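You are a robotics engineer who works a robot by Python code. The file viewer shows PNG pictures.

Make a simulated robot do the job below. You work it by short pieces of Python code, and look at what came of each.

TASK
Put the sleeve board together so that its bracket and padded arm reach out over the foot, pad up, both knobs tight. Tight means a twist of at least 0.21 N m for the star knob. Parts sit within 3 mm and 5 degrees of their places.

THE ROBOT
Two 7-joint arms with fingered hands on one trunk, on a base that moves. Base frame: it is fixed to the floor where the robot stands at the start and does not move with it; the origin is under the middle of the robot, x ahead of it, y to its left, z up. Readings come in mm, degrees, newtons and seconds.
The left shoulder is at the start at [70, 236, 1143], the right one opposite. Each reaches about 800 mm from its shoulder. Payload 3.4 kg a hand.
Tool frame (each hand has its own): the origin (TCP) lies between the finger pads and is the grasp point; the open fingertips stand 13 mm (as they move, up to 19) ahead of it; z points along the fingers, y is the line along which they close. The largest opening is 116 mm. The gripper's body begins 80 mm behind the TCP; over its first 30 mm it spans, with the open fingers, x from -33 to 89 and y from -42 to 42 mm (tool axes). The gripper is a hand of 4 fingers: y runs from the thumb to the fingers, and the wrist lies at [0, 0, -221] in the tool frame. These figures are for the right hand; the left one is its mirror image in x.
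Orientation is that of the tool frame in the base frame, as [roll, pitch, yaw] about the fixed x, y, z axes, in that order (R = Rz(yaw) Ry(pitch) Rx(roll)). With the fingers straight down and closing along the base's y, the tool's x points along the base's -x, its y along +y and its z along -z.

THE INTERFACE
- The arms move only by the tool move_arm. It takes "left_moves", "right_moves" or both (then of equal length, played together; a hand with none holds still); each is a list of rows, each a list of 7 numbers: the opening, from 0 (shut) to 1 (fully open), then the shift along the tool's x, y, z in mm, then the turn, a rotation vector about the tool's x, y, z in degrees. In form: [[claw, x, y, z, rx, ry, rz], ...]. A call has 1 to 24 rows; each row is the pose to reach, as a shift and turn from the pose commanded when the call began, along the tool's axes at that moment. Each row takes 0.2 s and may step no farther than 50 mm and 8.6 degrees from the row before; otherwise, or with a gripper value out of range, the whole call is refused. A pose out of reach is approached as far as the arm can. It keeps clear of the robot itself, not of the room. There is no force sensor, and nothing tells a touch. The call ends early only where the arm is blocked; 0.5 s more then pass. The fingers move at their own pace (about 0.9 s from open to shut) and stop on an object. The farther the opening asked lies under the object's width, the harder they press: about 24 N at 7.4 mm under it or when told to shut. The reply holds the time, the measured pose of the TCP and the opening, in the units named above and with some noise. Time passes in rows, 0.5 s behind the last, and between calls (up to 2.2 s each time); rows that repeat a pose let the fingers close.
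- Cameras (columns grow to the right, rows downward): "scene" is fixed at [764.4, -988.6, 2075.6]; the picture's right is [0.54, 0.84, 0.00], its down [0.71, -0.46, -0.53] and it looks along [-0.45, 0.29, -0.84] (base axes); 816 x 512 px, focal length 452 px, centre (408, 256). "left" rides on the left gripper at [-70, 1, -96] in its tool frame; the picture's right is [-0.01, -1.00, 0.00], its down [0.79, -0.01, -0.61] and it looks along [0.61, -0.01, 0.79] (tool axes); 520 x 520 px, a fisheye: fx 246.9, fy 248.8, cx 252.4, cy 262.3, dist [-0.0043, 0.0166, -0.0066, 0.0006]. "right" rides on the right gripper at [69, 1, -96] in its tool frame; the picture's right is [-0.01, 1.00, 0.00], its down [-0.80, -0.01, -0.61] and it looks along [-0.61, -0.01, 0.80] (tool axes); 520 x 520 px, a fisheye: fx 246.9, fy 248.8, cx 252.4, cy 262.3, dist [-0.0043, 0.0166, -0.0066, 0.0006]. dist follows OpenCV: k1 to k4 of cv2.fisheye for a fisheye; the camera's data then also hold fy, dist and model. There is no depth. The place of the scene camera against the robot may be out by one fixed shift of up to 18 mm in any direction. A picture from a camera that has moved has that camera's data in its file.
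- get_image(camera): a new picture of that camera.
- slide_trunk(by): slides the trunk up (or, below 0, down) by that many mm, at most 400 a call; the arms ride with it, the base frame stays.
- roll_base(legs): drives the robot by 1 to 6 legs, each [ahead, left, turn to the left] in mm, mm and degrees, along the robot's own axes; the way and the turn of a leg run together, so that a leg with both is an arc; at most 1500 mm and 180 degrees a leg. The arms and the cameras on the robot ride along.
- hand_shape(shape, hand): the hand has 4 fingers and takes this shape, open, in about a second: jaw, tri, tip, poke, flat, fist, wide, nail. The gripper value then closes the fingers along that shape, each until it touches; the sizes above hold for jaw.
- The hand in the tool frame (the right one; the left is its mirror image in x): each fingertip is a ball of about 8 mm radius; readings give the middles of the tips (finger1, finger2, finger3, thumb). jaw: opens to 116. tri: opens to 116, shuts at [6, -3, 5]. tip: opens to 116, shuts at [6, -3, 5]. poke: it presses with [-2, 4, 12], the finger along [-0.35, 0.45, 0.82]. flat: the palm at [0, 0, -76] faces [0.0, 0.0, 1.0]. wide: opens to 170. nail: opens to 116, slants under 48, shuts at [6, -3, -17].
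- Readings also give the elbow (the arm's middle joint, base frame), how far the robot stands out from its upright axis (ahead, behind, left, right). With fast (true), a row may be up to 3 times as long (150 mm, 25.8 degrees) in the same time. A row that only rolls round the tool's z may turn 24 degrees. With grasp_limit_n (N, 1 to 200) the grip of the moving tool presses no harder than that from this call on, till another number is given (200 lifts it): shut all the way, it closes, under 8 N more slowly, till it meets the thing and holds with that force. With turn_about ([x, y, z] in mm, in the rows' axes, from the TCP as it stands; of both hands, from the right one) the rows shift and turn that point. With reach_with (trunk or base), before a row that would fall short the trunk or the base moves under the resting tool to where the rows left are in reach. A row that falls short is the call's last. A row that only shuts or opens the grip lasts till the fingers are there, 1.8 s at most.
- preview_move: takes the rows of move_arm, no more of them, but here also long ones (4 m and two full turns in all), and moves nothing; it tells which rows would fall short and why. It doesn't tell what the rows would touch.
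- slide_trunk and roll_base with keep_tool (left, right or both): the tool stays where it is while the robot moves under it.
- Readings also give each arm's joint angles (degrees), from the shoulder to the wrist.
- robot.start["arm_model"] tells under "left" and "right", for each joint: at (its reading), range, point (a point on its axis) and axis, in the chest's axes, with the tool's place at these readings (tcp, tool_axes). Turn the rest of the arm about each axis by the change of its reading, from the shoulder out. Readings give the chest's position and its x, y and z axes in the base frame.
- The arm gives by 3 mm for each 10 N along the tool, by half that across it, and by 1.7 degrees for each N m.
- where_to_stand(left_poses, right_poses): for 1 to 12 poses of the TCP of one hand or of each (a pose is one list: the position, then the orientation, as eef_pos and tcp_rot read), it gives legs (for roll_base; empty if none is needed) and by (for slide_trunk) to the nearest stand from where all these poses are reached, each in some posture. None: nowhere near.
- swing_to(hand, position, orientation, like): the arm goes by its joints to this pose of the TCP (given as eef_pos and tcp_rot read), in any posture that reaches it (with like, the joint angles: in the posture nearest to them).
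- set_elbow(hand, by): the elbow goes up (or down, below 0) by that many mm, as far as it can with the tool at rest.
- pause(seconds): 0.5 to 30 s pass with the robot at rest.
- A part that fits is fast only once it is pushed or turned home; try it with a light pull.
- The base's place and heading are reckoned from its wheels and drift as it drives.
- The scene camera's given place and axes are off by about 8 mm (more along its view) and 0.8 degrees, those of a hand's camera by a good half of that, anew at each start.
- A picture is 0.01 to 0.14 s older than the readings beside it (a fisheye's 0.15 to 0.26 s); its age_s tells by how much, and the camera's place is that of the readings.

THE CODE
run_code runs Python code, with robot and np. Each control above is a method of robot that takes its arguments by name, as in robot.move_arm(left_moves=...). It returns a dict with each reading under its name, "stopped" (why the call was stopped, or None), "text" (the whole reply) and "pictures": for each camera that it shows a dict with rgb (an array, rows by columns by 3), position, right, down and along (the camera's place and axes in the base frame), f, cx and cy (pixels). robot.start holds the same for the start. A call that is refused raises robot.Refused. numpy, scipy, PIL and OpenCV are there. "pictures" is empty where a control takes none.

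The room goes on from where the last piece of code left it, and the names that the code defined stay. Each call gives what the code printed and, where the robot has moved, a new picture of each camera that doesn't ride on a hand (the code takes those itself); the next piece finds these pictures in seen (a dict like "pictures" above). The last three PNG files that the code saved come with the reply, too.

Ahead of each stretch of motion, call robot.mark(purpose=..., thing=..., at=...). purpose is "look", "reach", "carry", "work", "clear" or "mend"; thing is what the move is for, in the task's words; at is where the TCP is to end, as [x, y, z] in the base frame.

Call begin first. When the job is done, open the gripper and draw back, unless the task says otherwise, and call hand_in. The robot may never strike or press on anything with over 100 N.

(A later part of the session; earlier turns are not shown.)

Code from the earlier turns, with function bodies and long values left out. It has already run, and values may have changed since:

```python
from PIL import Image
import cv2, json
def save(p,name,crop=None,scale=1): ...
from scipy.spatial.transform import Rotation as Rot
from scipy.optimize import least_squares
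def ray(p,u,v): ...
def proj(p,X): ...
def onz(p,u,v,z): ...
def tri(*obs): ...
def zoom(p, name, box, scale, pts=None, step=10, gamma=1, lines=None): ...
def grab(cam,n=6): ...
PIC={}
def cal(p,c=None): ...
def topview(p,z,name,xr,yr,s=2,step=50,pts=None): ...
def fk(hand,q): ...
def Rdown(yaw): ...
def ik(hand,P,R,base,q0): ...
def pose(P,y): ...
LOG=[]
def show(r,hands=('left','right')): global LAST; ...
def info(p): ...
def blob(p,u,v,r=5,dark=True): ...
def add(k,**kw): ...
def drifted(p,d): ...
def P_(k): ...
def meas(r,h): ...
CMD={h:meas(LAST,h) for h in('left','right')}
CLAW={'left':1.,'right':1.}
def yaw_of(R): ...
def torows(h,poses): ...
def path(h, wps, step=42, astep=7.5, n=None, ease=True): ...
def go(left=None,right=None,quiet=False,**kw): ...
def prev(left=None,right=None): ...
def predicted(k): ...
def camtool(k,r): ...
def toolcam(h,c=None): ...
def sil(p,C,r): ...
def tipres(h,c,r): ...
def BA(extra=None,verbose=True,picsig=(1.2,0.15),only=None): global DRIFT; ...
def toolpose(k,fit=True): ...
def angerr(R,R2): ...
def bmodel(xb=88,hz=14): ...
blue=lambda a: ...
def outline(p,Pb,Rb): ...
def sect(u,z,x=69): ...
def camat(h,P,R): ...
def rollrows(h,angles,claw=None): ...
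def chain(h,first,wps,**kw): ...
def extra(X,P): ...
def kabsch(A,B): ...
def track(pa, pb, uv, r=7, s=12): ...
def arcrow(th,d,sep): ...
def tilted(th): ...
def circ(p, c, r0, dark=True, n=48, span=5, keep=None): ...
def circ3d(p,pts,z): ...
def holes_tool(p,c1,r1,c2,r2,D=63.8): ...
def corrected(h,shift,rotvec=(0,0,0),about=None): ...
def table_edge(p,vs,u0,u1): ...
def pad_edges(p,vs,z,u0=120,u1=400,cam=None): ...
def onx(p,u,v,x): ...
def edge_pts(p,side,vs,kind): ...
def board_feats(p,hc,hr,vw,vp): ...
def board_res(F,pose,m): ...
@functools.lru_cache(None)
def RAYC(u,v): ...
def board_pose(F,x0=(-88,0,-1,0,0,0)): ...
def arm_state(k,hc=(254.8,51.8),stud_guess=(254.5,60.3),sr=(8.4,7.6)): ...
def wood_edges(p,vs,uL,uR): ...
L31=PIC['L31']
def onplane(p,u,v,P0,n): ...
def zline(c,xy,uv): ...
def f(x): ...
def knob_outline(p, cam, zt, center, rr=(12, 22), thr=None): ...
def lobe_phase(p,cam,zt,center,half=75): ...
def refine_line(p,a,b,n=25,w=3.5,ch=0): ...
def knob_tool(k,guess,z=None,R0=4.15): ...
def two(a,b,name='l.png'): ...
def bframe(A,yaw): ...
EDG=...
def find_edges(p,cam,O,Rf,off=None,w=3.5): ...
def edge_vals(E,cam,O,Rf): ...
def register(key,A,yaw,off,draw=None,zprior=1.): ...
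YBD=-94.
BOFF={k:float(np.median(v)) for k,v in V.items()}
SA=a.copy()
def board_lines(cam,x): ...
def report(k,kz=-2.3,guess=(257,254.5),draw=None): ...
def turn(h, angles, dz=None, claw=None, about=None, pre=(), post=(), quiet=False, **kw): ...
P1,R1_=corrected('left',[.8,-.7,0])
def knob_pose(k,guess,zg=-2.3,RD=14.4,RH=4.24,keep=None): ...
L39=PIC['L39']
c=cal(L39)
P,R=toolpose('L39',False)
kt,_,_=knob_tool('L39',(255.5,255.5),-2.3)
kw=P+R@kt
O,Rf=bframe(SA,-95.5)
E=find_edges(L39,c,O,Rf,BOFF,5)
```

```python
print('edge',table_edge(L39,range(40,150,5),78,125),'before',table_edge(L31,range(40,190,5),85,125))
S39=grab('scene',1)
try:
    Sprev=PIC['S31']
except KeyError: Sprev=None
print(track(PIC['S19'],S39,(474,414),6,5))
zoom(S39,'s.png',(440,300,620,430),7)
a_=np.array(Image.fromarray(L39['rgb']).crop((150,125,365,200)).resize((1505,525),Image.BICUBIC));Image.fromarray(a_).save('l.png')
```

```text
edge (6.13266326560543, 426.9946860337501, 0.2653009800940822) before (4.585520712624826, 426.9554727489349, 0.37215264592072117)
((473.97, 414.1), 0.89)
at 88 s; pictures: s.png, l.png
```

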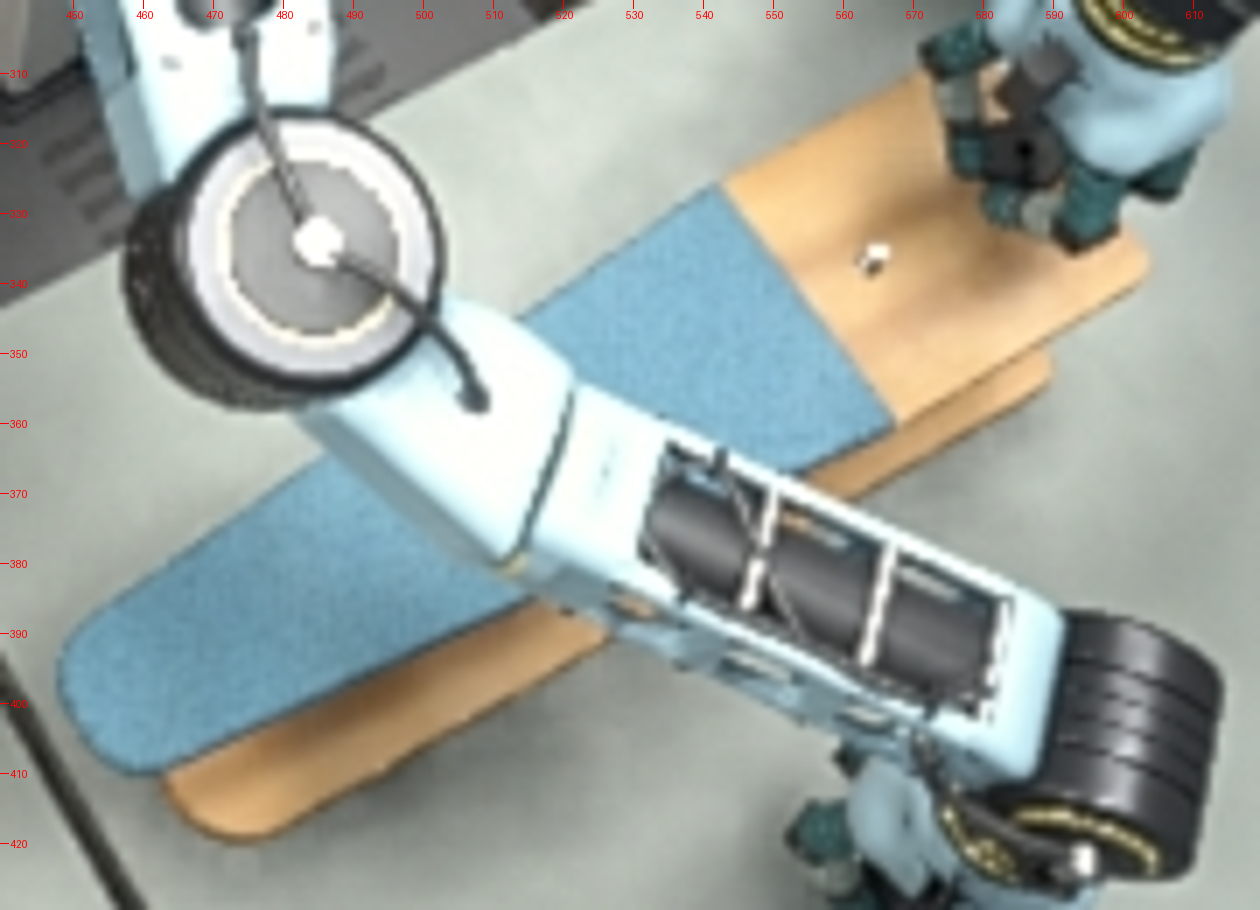

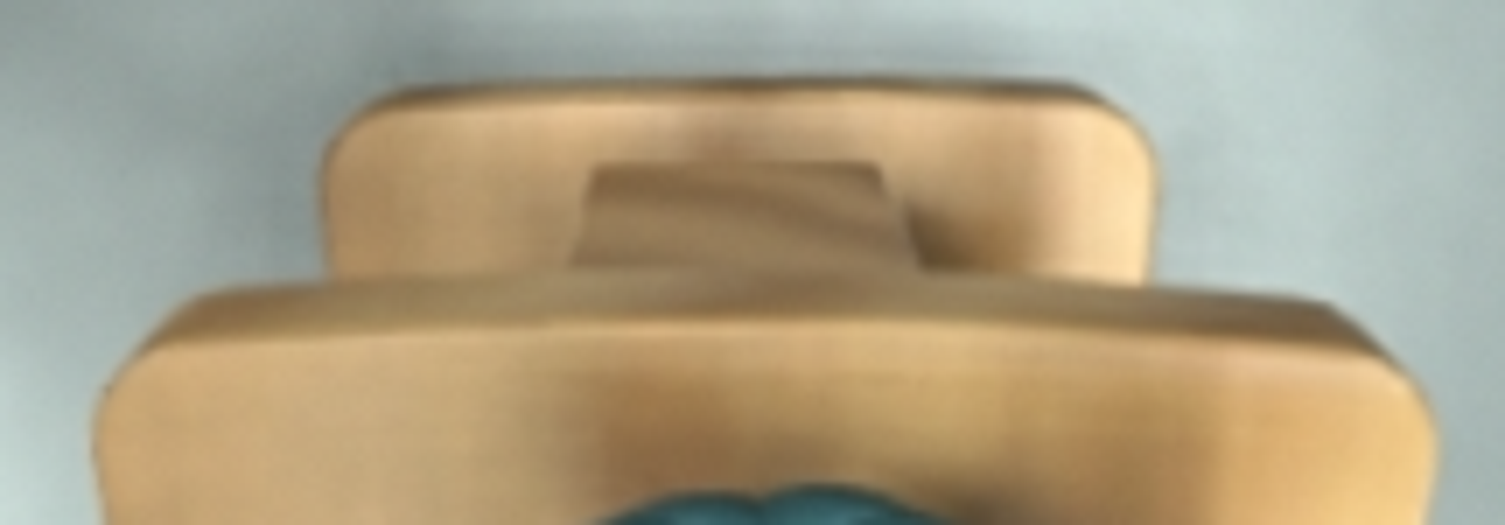

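```python
ang=[10,28,48,68,88,108,128,148,168,188,208,226,236,240,240]
dz=np.linspace(.3,1.2,len(ang))
try:
    r=turn('left',ang,dz,about=[3.1,-.4,0])
except robot.Refused as ex:
    print('refused',ex)
    r=turn('left',ang,dz,about=[3.1,-.4,0],fast=True)
PIC['L40']=grab('left',1);report('L40',draw='l2.png')
zoom(PIC['L40'],'l.png',(215,220,300,330),8,gamma=.55)
```

```text
t 91.2 None left [ 611.7 -315.   940.2] err [1.8 0.2 1.5] [0.14 0.15 0.  ] j7 -162.5 open 7.1 [[-19.4, 2.8, 1.6], [19.1, 8.3, 2.8], [18.6, -11.0, 2.8], [-18.8, -3.6, 1.0]]
L40 TCP [ 611.43 -316.27  940.31] yaw -156.02 | knob in tool [ 3.71 -0.22 -2.3 ] r 4.26 [256.27 255.26] | stud A [ 611.46 -314.28    1.18  -95.43] {'L': 12, 'R': 37, 'rear': 10, 'seam': 33} | knob-stud [ 3.26 -0.27] top over board 29.8
at 91 s; pictures: scene, l2.png, l.png
```

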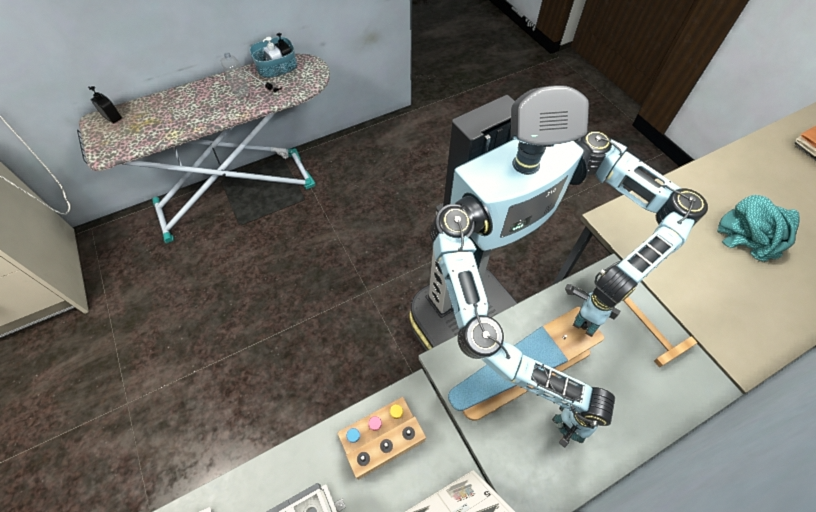

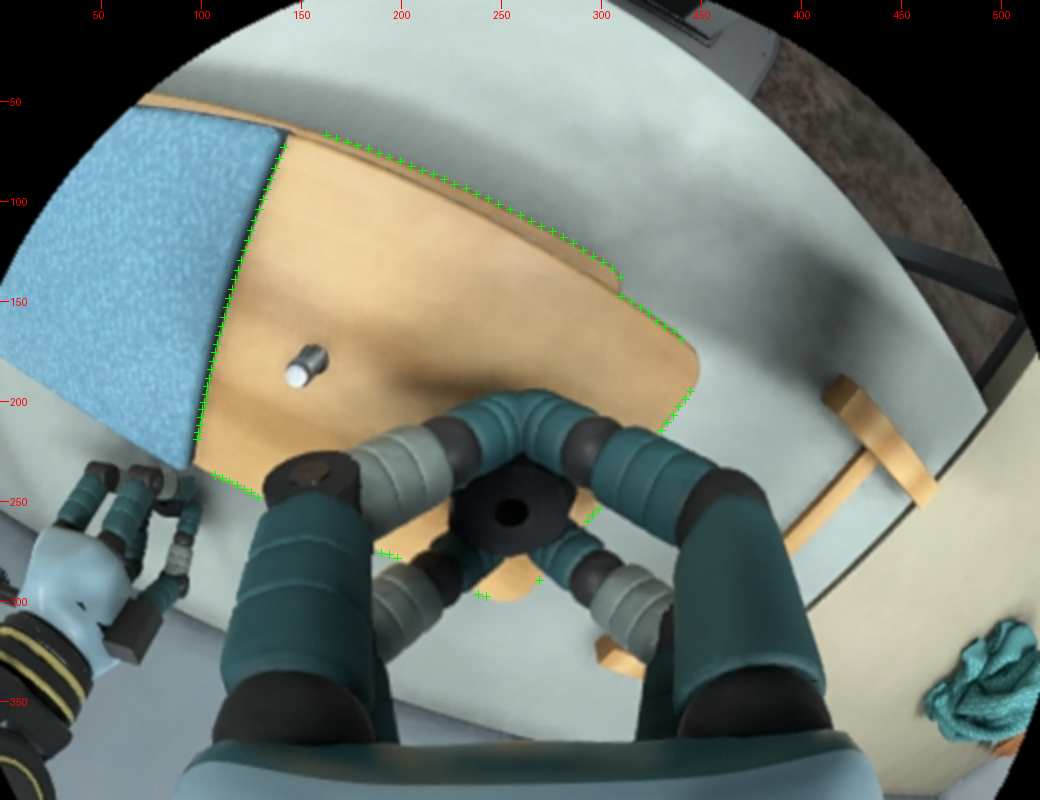

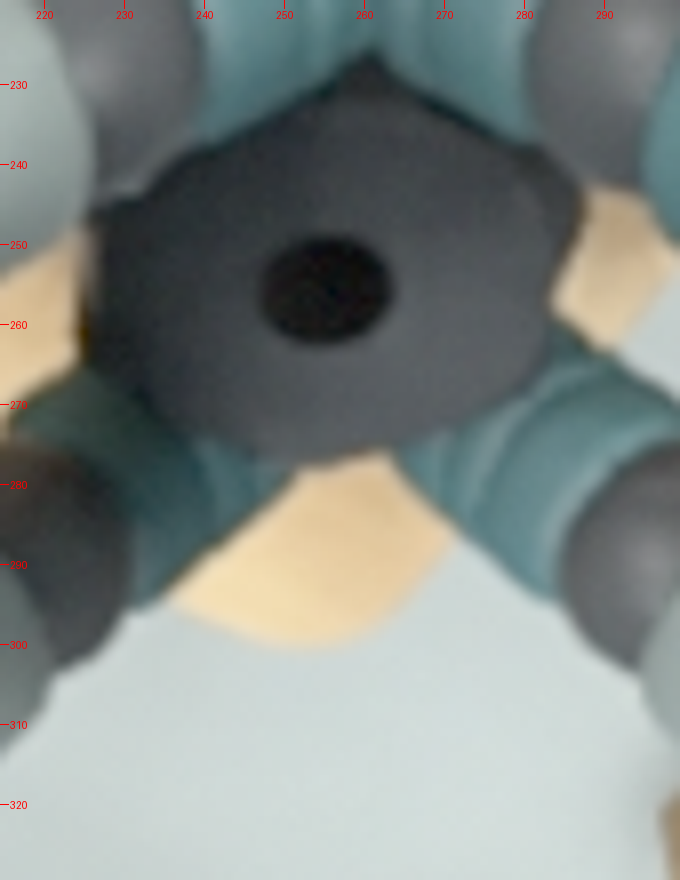

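```python
def find_edges(p,cam,O,Rf,off=None,w=3.5):
    a=cv2.GaussianBlur(p['rgb'].astype(np.float32),(0,0),.5);wood=a[...,0]-a[...,2];out={}
    wd=np.median(wood[wood>35]);cl=Rf.T@(cam['position']-O)
    for k,(ax,val,ts) in EDG.items():
        val=val if off is None else off[k];sg=np.sign(val);pts=[]
        side=k!='seam' and sg*(cl[ax]-val)>4
        for t in ts:
            rr=np.arange(-w-2,w+1.5,.05);q=np.zeros((len(rr),3));q[:,ax]=val+sg*rr;q[:,1-ax]=t
            uv=proj(cam,O+q@Rf.T).astype(np.float32)
            if uv.min()<3 or uv.max()>516 or np.hypot(*(uv-260).T).max()>268: continue
            g=lambda im:cv2.remap(im,uv[None,:,0],uv[None,:,1],cv2.INTER_CUBIC)[0]
            s,red,bl=g(wood),g(a[...,0]),g(a[...,2])
            if s[:25].min()<.55*wd: continue
            if k!='seam' and red[-15:].mean()<.45*red[:20].mean(): continue
            if k=='seam' and (bl[-8:].mean()<red[-8:].mean()+8): continue
            sm=lambda y:-np.convolve(np.gradient(y),np.ones(11)/11,'same')*20
            dr,dw=sm(red),sm(s)
            pk=lambda d,th:[i for i in range(30,len(d)-25) if d[i]>th and d[i]==d[i-14:i+15].max()]
            if k=='seam': c=pk(dr,.2*red[:20].mean())
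            elif side: c=pk(dr,.055*red[:20].mean())
            else:
                c=pk(dw,.22*wd);c2=pk(dr,.055*red[:20].mean())
                if c2 and (not c or c2[0]<c[0]-25): c=c2
            if c: pts.append(uv[c[0]])
        if len(pts)>=3: out[k]=np.array(pts,float)
    return out
for k in('L36','L31','L37','L38','L39','L40'):
    if k in('L36','L31'):print(k,register(k,SA,YBD,BOFF))
    else: report(k,draw='l2.png')
def ell(k,guess):
    p=PIC[k];e=circ(p,guess,(8.5,6.9),span=2.6,n=72);e=circ(p,e.mean(0),(8.5,6.9),span=1.8,n=72);(cx,cy),(a,b),ang=cv2.fitEllipse(e.astype(np.float32))
    return round(cx,2),round(cy,2),round(b,2),round(a/b,3),round(ang-90,1)
for k in('L33','L34','L35','L36','L37','L38','L39','L40'):print(k,ell(k,(257.5,245.3) if k=='L33' else (256.5,255)))
print(ell('R33',(249.2,255.7)),ell('R35',(253.3,260.6)))
L40=PIC['L40'];c=cal(L40);P,R=toolpose('L40',False);kw=P+R@knob_tool('L40',(255.5,255.5),-2.3)[0]
b_=onz(c,*blob(L40,147.7,187.3,7,dark=False),924.3);print(b_,kw-b_,np.degrees(np.arctan2(*(b_-kw)[1::-1])),np.linalg.norm((b_-kw)[:2]))
```

```text
L36 (array([ 614.04, -314.21,    0.04,  -94.11]), {'R': 37, 'rear': 29, 'seam': 33}, 0.0599203165350238)
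L31 (array([ 613.37, -314.93,    0.15,  -94.21]), {'L': 21, 'R': 21, 'rear': 24, 'seam': 25}, 0.11436646532601835)
L37 TCP [ 610.93 -314.91  944.01] yaw 164.32 | knob in tool [ 2.76 -0.47 -2.3 ] r 4.25 [256.51 254.39] | stud A [ 611.67 -314.54   -1.6   -94.02] {'L': 6, 'R': 37, 'rear': 14, 'seam': 16} | knob-stud [ 2.03 -0.67] top over board 36.3
L38 TCP [ 609.46 -313.77  941.44] yaw 164.27 | knob in tool [ 3.25 -0.8  -2.3 ] r 4.20 [256.8  254.84] | stud A [ 614.03 -315.08    0.07  -94.  ] {'L': 10, 'R': 37, 'rear': 14, 'seam': 18} | knob-stud [-1.24  1.19] top over board 32.1
L39 TCP [ 611.1  -310.89  940.05] yaw 84.03 | knob in tool [ 3.57 -0.21 -2.3 ] r 4.19 [256.27 255.14] | stud A [ 612.58 -315.96   -1.49  -95.66] {'L': 7, 'R': 6, 'rear': 29, 'seam': 29} | knob-stud [-1.64  1.49] top over board 32.2
L40 TCP [ 611.43 -316.27  940.31] yaw -156.02 | knob in tool [ 3.71 -0.22 -2.3 ] r 4.26 [256.27 255.26] | stud A [ 614.35 -314.92   -0.15  -95.33] {'L': 12, 'R': 37, 'rear': 10, 'seam': 33} | knob-stud [0.38 0.37] top over board 31.2
L33 (257.38, 245.2, 17.47, 0.866, -1.0)
L34 (256.95, 254.28, 17.54, 0.818, -8.7)
L35 (256.98, 254.36, 17.76, 0.799, -7.0)
L36 (255.9, 254.41, 17.51, 0.8, -3.7)
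L37 (255.91, 254.32, 17.39, 0.794, -3.0)
L38 (256.55, 255.09, 17.27, 0.792, -5.6)
L39 (255.39, 255.62, 17.25, 0.785, -4.2)
L40 (255.29, 255.9, 17.16, 0.816, -7.4)
(248.99, 255.61, 18.07, 0.808, -0.1) (253.07, 260.57, 18.02, 0.788, 4.2)
[ 610.41 -379.2   924.3 ] [ 4.33 64.63 18.31] -93.83307851418516 64.77072913091311
at 91 s; pictures: l2.png
```

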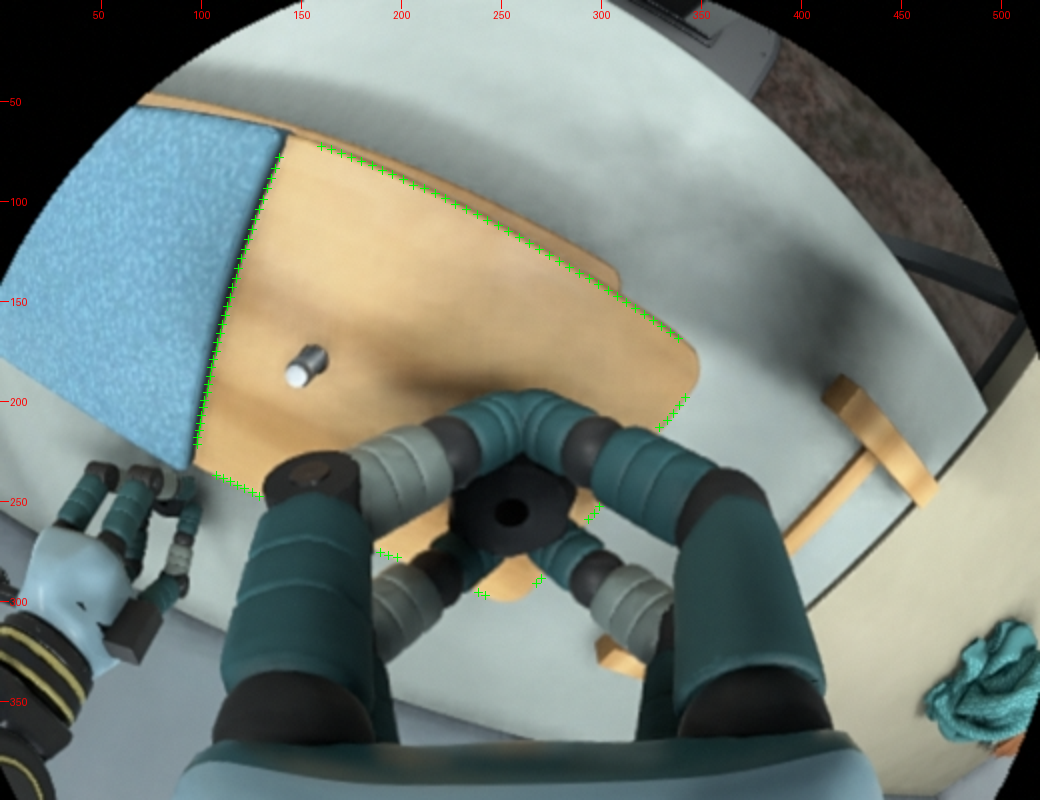

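```python
PIC['L41']=grab('left',1)
report('L41')
save(PIC['L41']['rgb'],'l41.png') if False else None
zoom(PIC['L41'],'l41z.png',(157,155,357,355),4)
from PIL import Image
Image.fromarray(PIC['L41']['rgb']).resize((1040,1040)).save('l41.png')
```

```text
L41 TCP [ 611.43 -316.27  940.31] yaw -156.02 | knob in tool [ 3.7  -0.17 -2.3 ] r 4.27 [256.22 255.25] | stud A [ 614.33 -314.9    -0.12  -95.32] {'L': 12, 'R': 37, 'rear': 10, 'seam': 33} | knob-stud [0.41 0.3 ] top over board 31.1
at 91 s; pictures: l41z.png, l41.png
```

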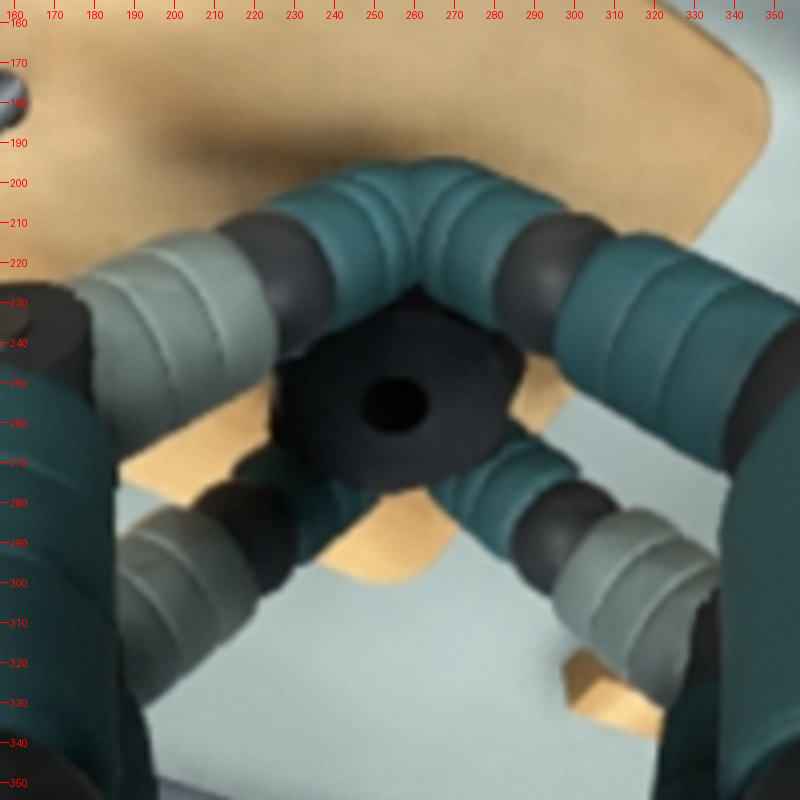

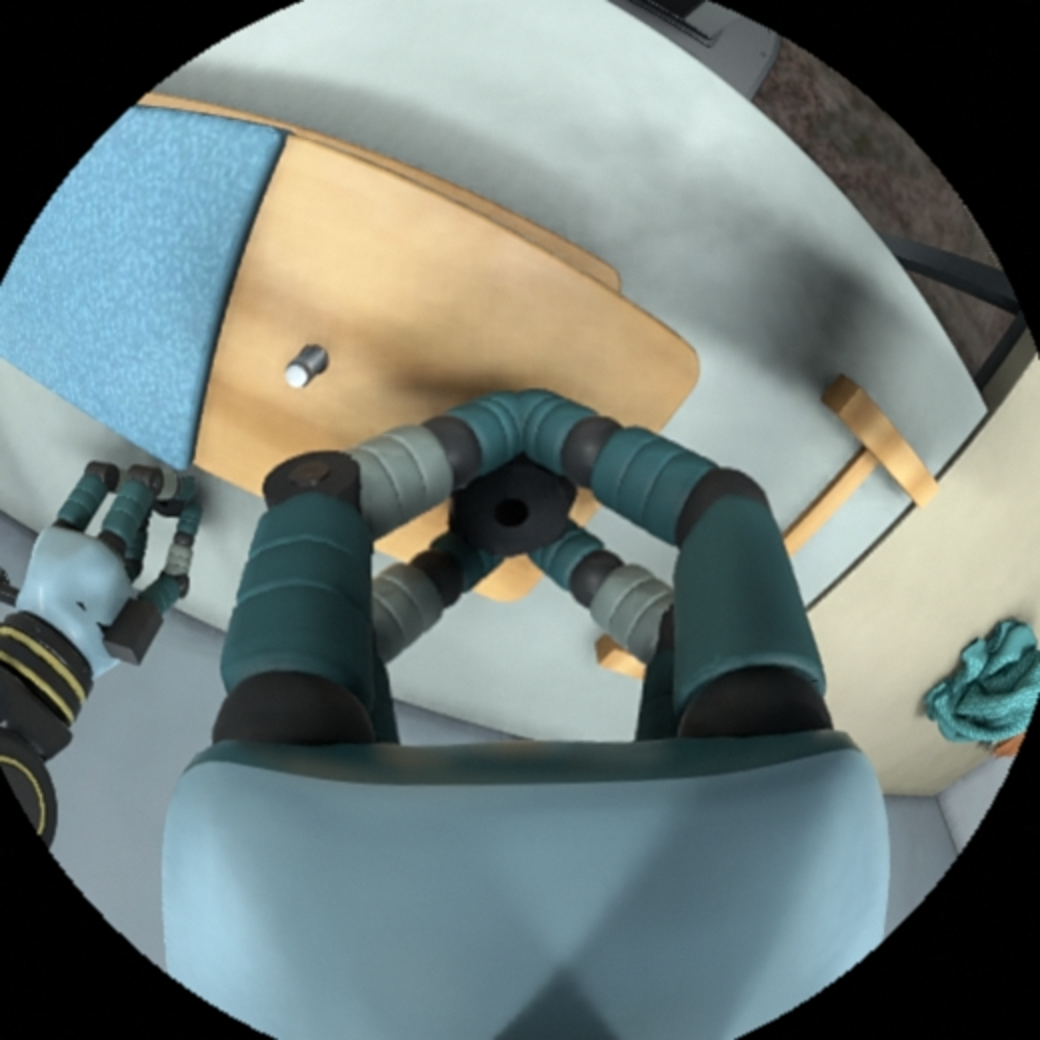

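```python
robot.mark(purpose="work",thing="rear star knob (light pull to check that the thread holds)",at=[610,-315,943])
r=turn('left',[0,0,0],dz=[-2.5,-4.5,-4.5])
PIC['L42']=grab('left',1);report('L42')
print(CMD['left'][0])
zoom(PIC['L42'],'l42z.png',(157,155,357,355),4)
```

```text
t 91.9 None left [ 612.1 -315.   942.8] err [ 2.2  0.2 -0.4] [0.01 0.2  0.1 ] j7 -162.4 open 7.1 [[-19.4, 2.8, 1.6], [19.1, 8.3, 2.8], [18.6, -11.0, 2.8], [-18.8, -3.6, 1.0]]
L42 TCP [ 610.41 -317.39  942.76] yaw -155.97 | knob in tool [ 3.63 -0.17 -2.3 ] r 4.24 [256.23 255.18] | stud A [ 613.71 -314.73   -0.37  -94.11] {'L': 13, 'R': 37, 'rear': 10, 'seam': 33} | knob-stud [-0.05 -1.02] top over board 33.8
[ 609.9  -315.17  943.22]
at 92 s; pictures: scene, l42z.png
```

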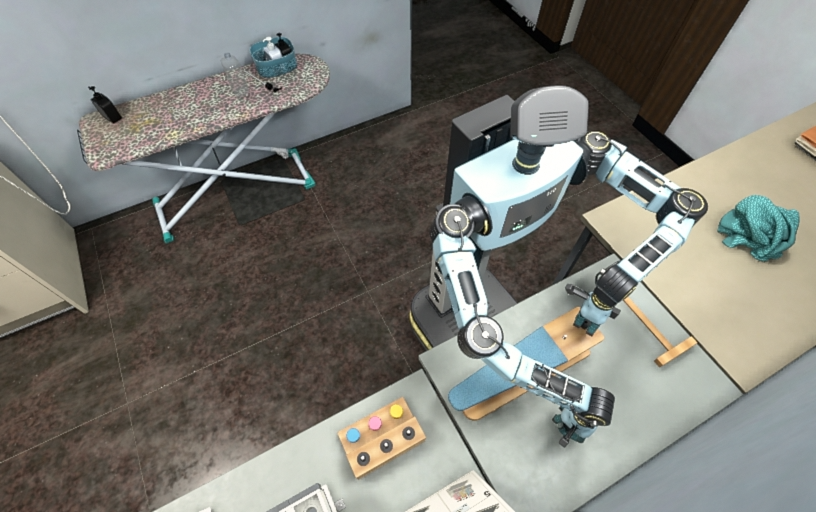

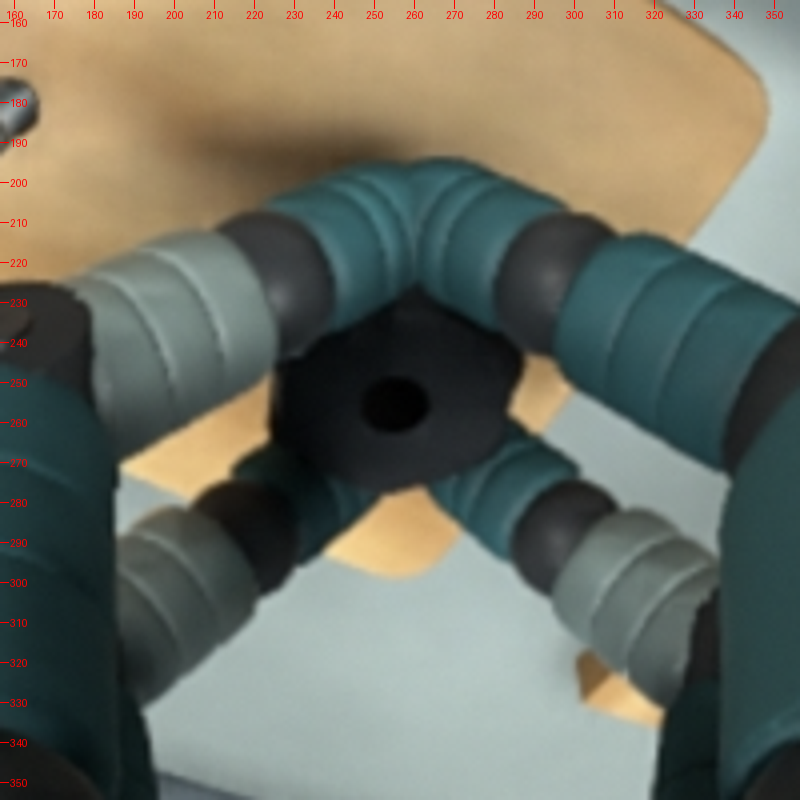

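```python
PIC['L43']=grab('left',1);report('L43')
PIC['R43']=grab('right',1)
print([k for k in PIC if k.startswith('L3') or k.startswith('L4')])
for k in ['L36','L37','L38','L39','L40','L41','L42','L43']:
    if k in PIC:
        try: report(k)
        except Exception as e: print(k,e)
for l in LOG[-10:]: print(l['time'],l['left_eef_pos'],l['left_tcp_rot'],l['left_fingertips'])
a=np.hstack([PIC['L41']['rgb'][:330],PIC['L43']['rgb'][:330]])
Image.fromarray(a).resize((2080,660),Image.BICUBIC).save('cmp.png')
zoom(PIC['L43'],'l43z.png',(207,205,307,305),9,gamma=.5)
Image.fromarray(PIC['R43']['rgb']).resize((1040,1040)).save('r43.png')
```

```text
L43 TCP [ 610.41 -317.39  942.76] yaw -155.97 | knob in tool [ 3.66 -0.18 -2.3 ] r 4.25 [256.23 255.22] | stud A [ 613.73 -314.75   -0.41  -94.11] {'L': 13, 'R': 37, 'rear': 10, 'seam': 33} | knob-stud [-0.04 -0.98] top over board 33.9
['L30', 'L31', 'L33', 'L34', 'L35', 'L36', 'L37', 'L38', 'L39', 'L40', 'L41', 'L42', 'L43']
L36 TCP [ 661.71 -321.84  963.28] yaw 163.81 | knob in tool [ 2.82 -0.45 -2.3 ] r 4.28 [256.49 254.45] | stud A [ 614.04 -314.21    0.04  -94.11] {'R': 37, 'rear': 29, 'seam': 33} | knob-stud [50.51 -7.99] top over board 53.9
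L37 TCP [ 610.93 -314.91  944.01] yaw 164.32 | knob in tool [ 2.76 -0.47 -2.3 ] r 4.25 [256.51 254.39] | stud A [ 611.67 -314.54   -1.6   -94.02] {'L': 6, 'R': 37, 'rear': 14, 'seam': 16} | knob-stud [ 2.03 -0.67] top over board 36.3
L38 TCP [ 609.46 -313.77  941.44] yaw 164.27 | knob in tool [ 3.25 -0.8  -2.3 ] r 4.20 [256.8  254.84] | stud A [ 614.03 -315.08    0.07  -94.  ] {'L': 10, 'R': 37, 'rear': 14, 'seam': 18} | knob-stud [-1.24  1.19] top over board 32.1
L39 TCP [ 611.1  -310.89  940.05] yaw 84.03 | knob in tool [ 3.57 -0.21 -2.3 ] r 4.19 [256.27 255.14] | stud A [ 612.58 -315.96   -1.49  -95.66] {'L': 7, 'R': 6, 'rear': 29, 'seam': 29} | knob-stud [-1.64  1.49] top over board 32.2
L40 TCP [ 611.43 -316.27  940.31] yaw -156.02 | knob in tool [ 3.71 -0.22 -2.3 ] r 4.26 [256.27 255.26] | stud A [ 614.35 -314.92   -0.15  -95.33] {'L': 12, 'R': 37, 'rear': 10, 'seam': 33} | knob-stud [0.38 0.37] top over board 31.2
L41 TCP [ 611.43 -316.27  940.31] yaw -156.02 | knob in tool [ 3.7  -0.17 -2.3 ] r 4.27 [256.22 255.25] | stud A [ 614.33 -314.9    -0.12  -95.32] {'L': 12, 'R': 37, 'rear': 10, 'seam': 33} | knob-stud [0.41 0.3 ] top over board 31.1
L42 TCP [ 610.41 -317.39  942.76] yaw -155.97 | knob in tool [ 3.63 -0.17 -2.3 ] r 4.24 [256.23 255.18] | stud A [ 613.71 -314.73   -0.37  -94.11] {'L': 13, 'R': 37, 'rear': 10, 'seam': 33} | knob-stud [-0.05 -1.02] top over board 33.8
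L43 TCP [ 610.41 -317.39  942.76] yaw -155.97 | knob in tool [ 3.66 -0.18 -2.3 ] r 4.25 [256.23 255.22] | stud A [ 613.73 -314.75   -0.41  -94.11] {'L': 13, 'R': 37, 'rear': 10, 'seam': 33} | knob-stud [-0.04 -0.98] top over board 33.9
74.2 [762.3, -329.0, 795.4] [179.9, 0.3, -80.2] [[-18.7, 29.1, 4.7], [19.5, 28.2, 5.7], [19.0, -29.2, 5.3], [-18.8, -28.5, 3.7]]
77.4 [761.3, -327.3, 796.4] [179.9, 0.3, -80.2] [[-19.2, 2.7, 0.8], [19.4, 9.8, 3.2], [19.4, -12.3, 4.3], [-18.7, -4.2, 2.0]]
78.6 [763.2, -326.4, 807.3] [179.9, 0.3, -80.2] [[-19.2, 2.7, 0.8], [19.4, 9.8, 3.2], [19.4, -12.3, 4.3], [-18.7, -4.2, 2.0]]
81.6 [661.8, -320.6, 963.2] [-179.8, 0.2, -16.2] [[-18.7, 4.5, 1.3], [19.0, 9.1, 3.4], [18.6, -11.6, 3.9], [-18.7, -4.2, 2.0]]
83.0 [611.8, -312.9, 943.8] [-179.9, -0.3, -15.7] [[-18.7, 4.5, 1.3], [19.0, 9.1, 3.4], [18.6, -11.6, 3.9], [-18.7, -4.2, 2.0]]
84.5 [610.8, -312.3, 941.1] [-179.9, -0.4, -15.9] [[-18.4, 2.8, 0.4], [19.0, 8.0, 3.1], [19.0, -11.7, 2.7], [-18.8, -4.1, 1.2]]
85.5 [609.1, -312.4, 942.2] [-179.9, -0.3, -15.9] [[-19.3, 3.2, 1.8], [19.3, 9.0, 3.4], [18.6, -10.8, 4.5], [-19.3, -5.1, 2.0]]
87.9 [612.6, -311.3, 940.7] [-179.8, 0.2, -96.1] [[-18.4, 2.7, 1.6], [19.1, 8.3, 2.8], [18.6, -11.0, 2.8], [-18.8, -3.6, 1.0]]
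91.2 [611.7, -315.0, 940.2] [-180.0, 0.0, 24.0] [[-19.4, 2.8, 1.6], [19.1, 8.3, 2.8], [18.6, -11.0, 2.8], [-18.8, -3.6, 1.0]]
91.9 [612.1, -315.0, 942.8] [179.9, 0.1, 24.1] [[-19.4, 2.8, 1.6], [19.1, 8.3, 2.8], [18.6, -11.0, 2.8], [-18.8, -3.6, 1.0]]
at 92 s; pictures: l43z.png, r43.png
```

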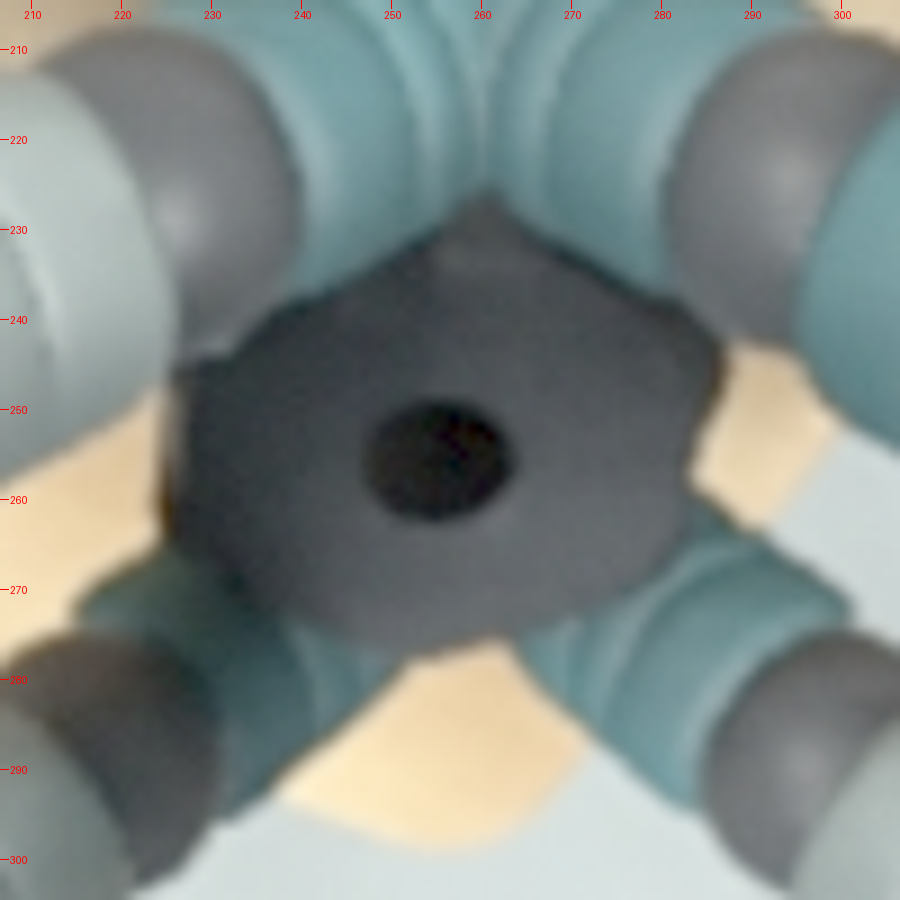

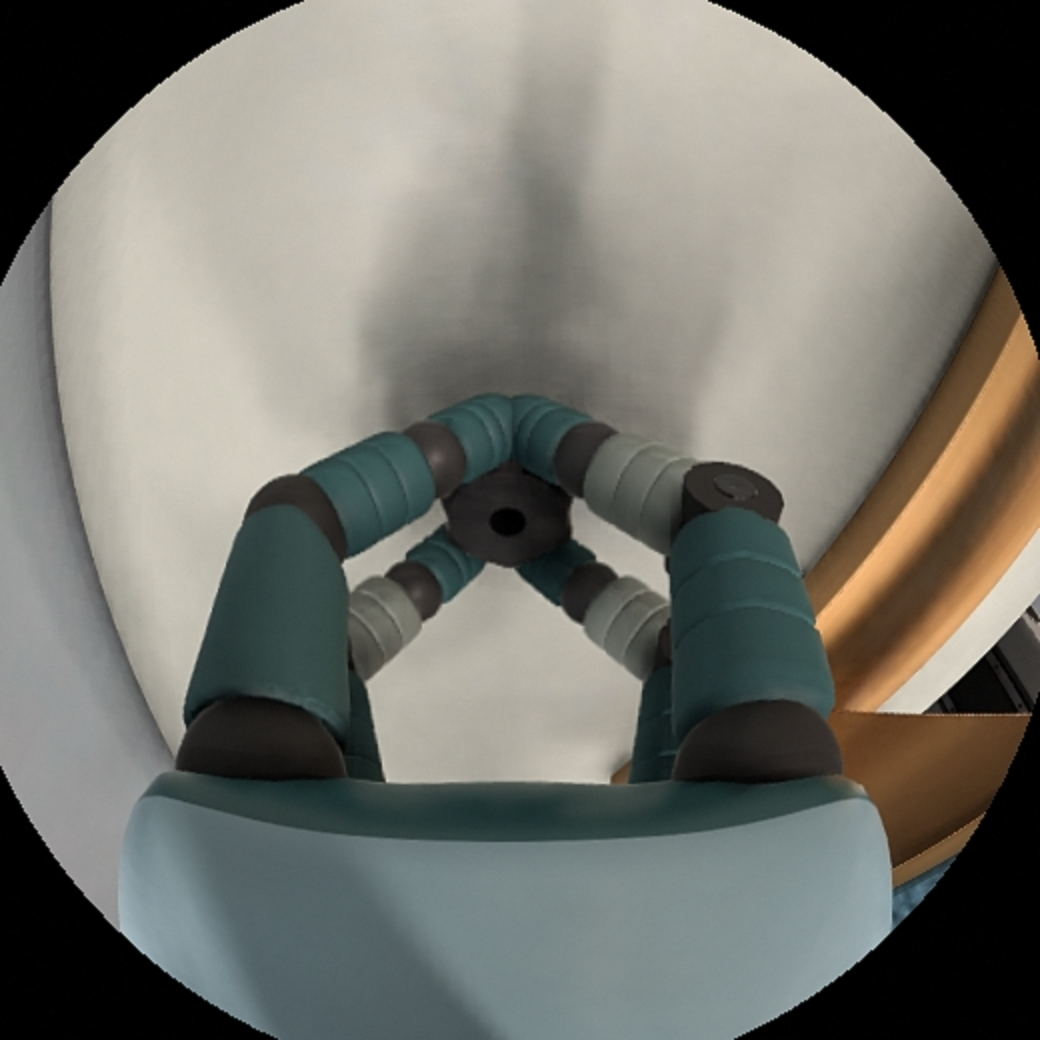

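```python
print(list(PIC))
for k in PIC:
    if k[0] in 'LR' and k[1:].isdigit() and int(k[1:])>=28:
        P,R=toolpose(k,False);print(k,P,round(yaw_of(R),1))
ims=[]
for k in ['L31','L33','L34','L35','L36','L43']:
    a=PIC[k]['rgb'];a=(255*(a/255.)**.6).astype(np.uint8)
    ims.append(np.array(Image.fromarray(a).crop((196,170,316,300)).resize((600,650),Image.BICUBIC)))
Image.fromarray(np.vstack([np.hstack(ims[:3]),np.hstack(ims[3:])])).save('kn.png')
```

```text
['S0', 'L0', 'R0', 'L1', 'R1', 'S1', 'L2', 'R2', 'R3', 'R4', 'R5', 'L5', 'R6', 'L6', 'S6', 'L7', 'R7', 'L8', 'L9', 'L10', 'L11', 'L12', 'L13', 'L14', 'R14', 'L15', 'R15', 'L16', 'R16', 'L17', 'R17', 'L18', 'R18', 'L19', 'R19', 'S19', 'L20', 'R20', 'L21', 'L22', 'L23', 'R23', 'L24', 'R24', 'L25', 'R25', 'L26', 'R26', 'L27', 'R27', 'L28', 'L29', 'R29', 'L30', 'R30', 'L31', 'R31', 'R32', 'L33', 'R33', 'L34', 'R34', 'L35', 'R35', 'L36', 'L37', 'L38', 'L39', 'L40', 'L41', 'L42', 'L43', 'R43']
L28 [ 612.01 -347.56  946.15] 86.2
L29 [ 611.91 -347.33  932.57] 86.1
R29 [ 786.68 -489.13  929.11] 70.1
L30 [ 610.94 -346.47  926.78] 86.2
R30 [ 785.33 -488.69  929.1 ] 70.2
L31 [ 611.55 -346.04  962.04] 86.2
R31 [ 786.27 -490.11  928.92] 70.0
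R32 [ 787.18 -489.24  853.85] 70.0
L33 [ 760.71 -330.76  795.87] 99.8
R33 [ 788.07 -491.65  796.93] 104.4
L34 [ 761.94 -328.66  795.59] 99.8
R34 [ 789.74 -489.45  798.25] 104.4
L35 [ 760.66 -326.63  807.63] 99.8
R35 [ 790.37 -490.23  809.56] 104.4
L36 [ 661.71 -321.84  963.28] 163.8
L37 [ 610.93 -314.91  944.01] 164.3
L38 [ 609.46 -313.77  941.44] 164.3
L39 [ 611.1  -310.89  940.05] 84.0
L40 [ 611.43 -316.27  940.31] -156.0
L41 [ 611.43 -316.27  940.31] -156.0
L42 [ 610.41 -317.39  942.76] -156.0
L43 [ 610.41 -317.39  942.76] -156.0
R43 [ 790.56 -489.85  809.75] 104.4
at 92 s; pictures: kn.png
```

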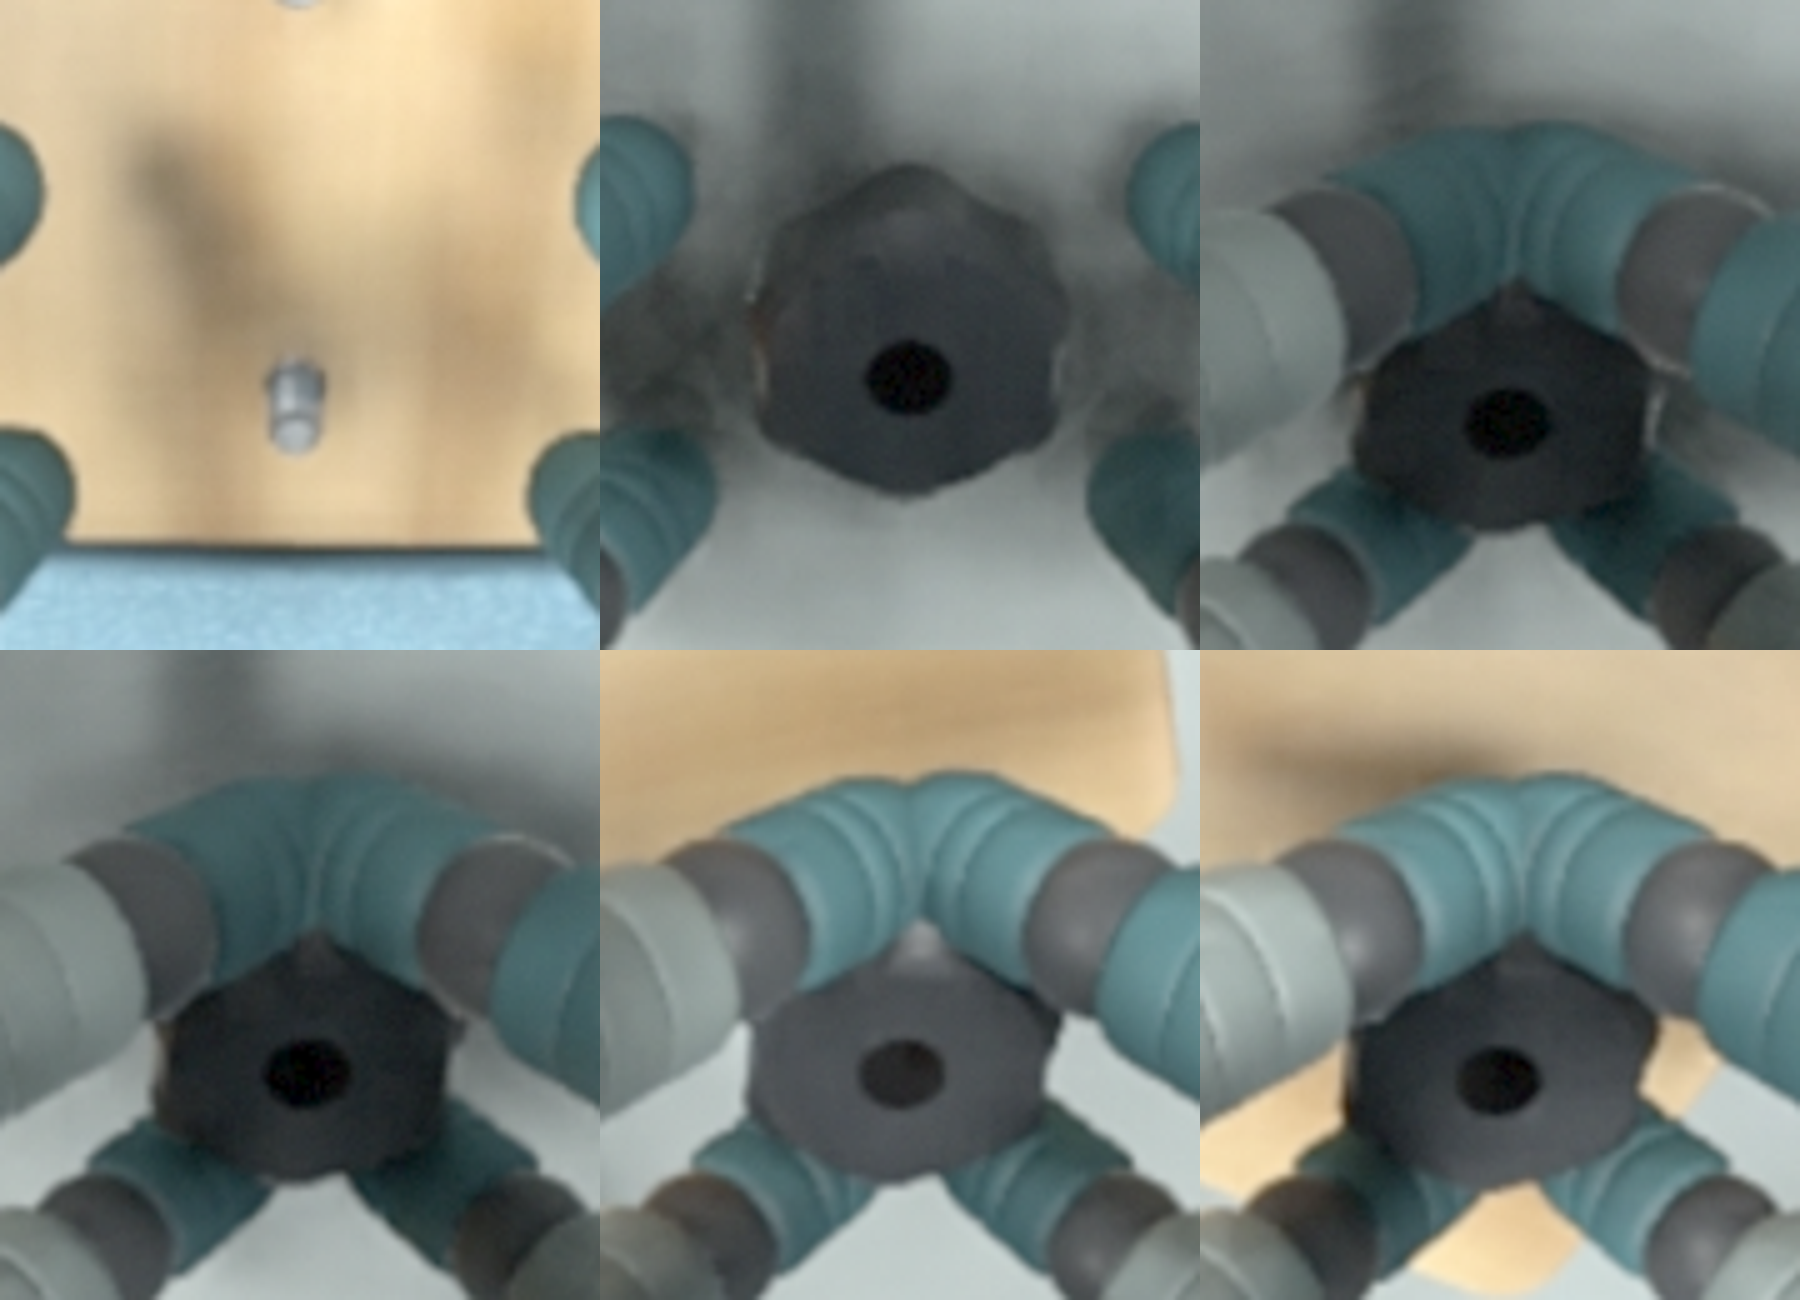

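```python
def holefit(p,guess,R0=4.25,bias=0.,fixtilt=None):
    t=toolcam(p['cam']);e=circ(p,guess,(8.5,6.9),span=2.6,n=96);e=circ(p,e.mean(0),(8.5,6.9),span=1.8,n=96)
    c=e.mean(0);e=e+bias*(e-c)/np.linalg.norm(e-c,axis=1)[:,None]
    D=np.array([ray(t,u,v)[1] for u,v in e]);o=t['position']
    def f(x):
        tl=x[3:5] if fixtilt is None else fixtilt
        n=np.array([np.tan(np.radians(tl[0])),np.tan(np.radians(tl[1])),1]);n/=np.linalg.norm(n)
        q=o+D*(((x[:3]-o)@n)/(D@n))[:,None];return np.linalg.norm(q-x[:3],axis=1)-R0
    s=least_squares(f,[0,0,-2,0,0],loss='soft_l1',f_scale=.05);return s.x.round(2),np.abs(s.fun).mean().round(3)
print('x y z, axis leans (bottom toward +x, +y) deg')
print('L33',holefit(PIC['L33'],(257.5,245.3)), 'true z',toolpose('L33',False)[0][2]-798.2)
for k in ['L34','L35','L36','L37','L38','L39','L40','L41','L42','L43']: print(k,holefit(PIC[k],(257,254.5)))
PIC['L44']=grab('left',12);print('L44',holefit(PIC['L44'],(257,254.5)))
zoom(PIC['R33'],'r33.png',(196,190,316,320),6,gamma=.6)
for k in ['R34','R35','R43']: print(k,holefit(PIC[k],(253.3,260.6)))
PIC['R44']=grab('right',12);print('R44',holefit(PIC['R44'],(253.3,260.6)))
zoom(PIC['L44'],'l44z.png',(207,205,307,305),9,gamma=.5)
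zoom(PIC['R44'],'r44z.png',(203,210,303,310),9,gamma=.5)
```

```text
x y z, axis leans (bottom toward +x, +y) deg
L33 (array([-2.07, -1.13, -1.52,  2.14, -1.39]), 0.072) true z -2.333295779380137
L34 (array([ 2.04, -0.97, -3.3 ,  0.94,  4.44]), 0.079)
L35 (array([ 0.81, -0.93, -5.09, -1.7 ,  3.17]), 0.09)
L36 (array([ 1.3 , -0.44, -4.45, -2.16,  1.96]), 0.072)
L37 (array([ 2.06, -0.46, -3.3 , -2.11,  0.7 ]), 0.071)
L38 (array([ 2.75, -0.8 , -2.98, -2.67,  2.96]), 0.071)
L39 (array([ 3.04, -0.22, -3.03, -3.24,  1.33]), 0.083)
L40 (array([ 4.13, -0.25, -1.72,  0.61,  1.53]), 0.074)
L41 (array([ 3.95, -0.2 , -1.93,  0.61,  1.08]), 0.062)
L42 (array([ 4.28, -0.2 , -1.39,  0.44,  0.97]), 0.072)
L43 (array([ 4.48, -0.2 , -1.18,  0.57,  1.52]), 0.078)
L44 (array([ 4.08, -0.19, -1.71,  0.03,  1.26]), 0.069)
R34 (array([-0.62,  0.25, -3.65,  4.49,  2.49]), 0.059)
R35 (array([-1.22,  0.27, -3.03,  2.76,  2.09]), 0.075)
R43 (array([-1.37,  0.44, -2.79,  2.42,  1.49]), 0.079)
R44 (array([-1.56,  0.43, -2.53,  2.1 ,  1.3 ]), 0.084)
at 92 s; pictures: r33.png, l44z.png, r44z.png
```

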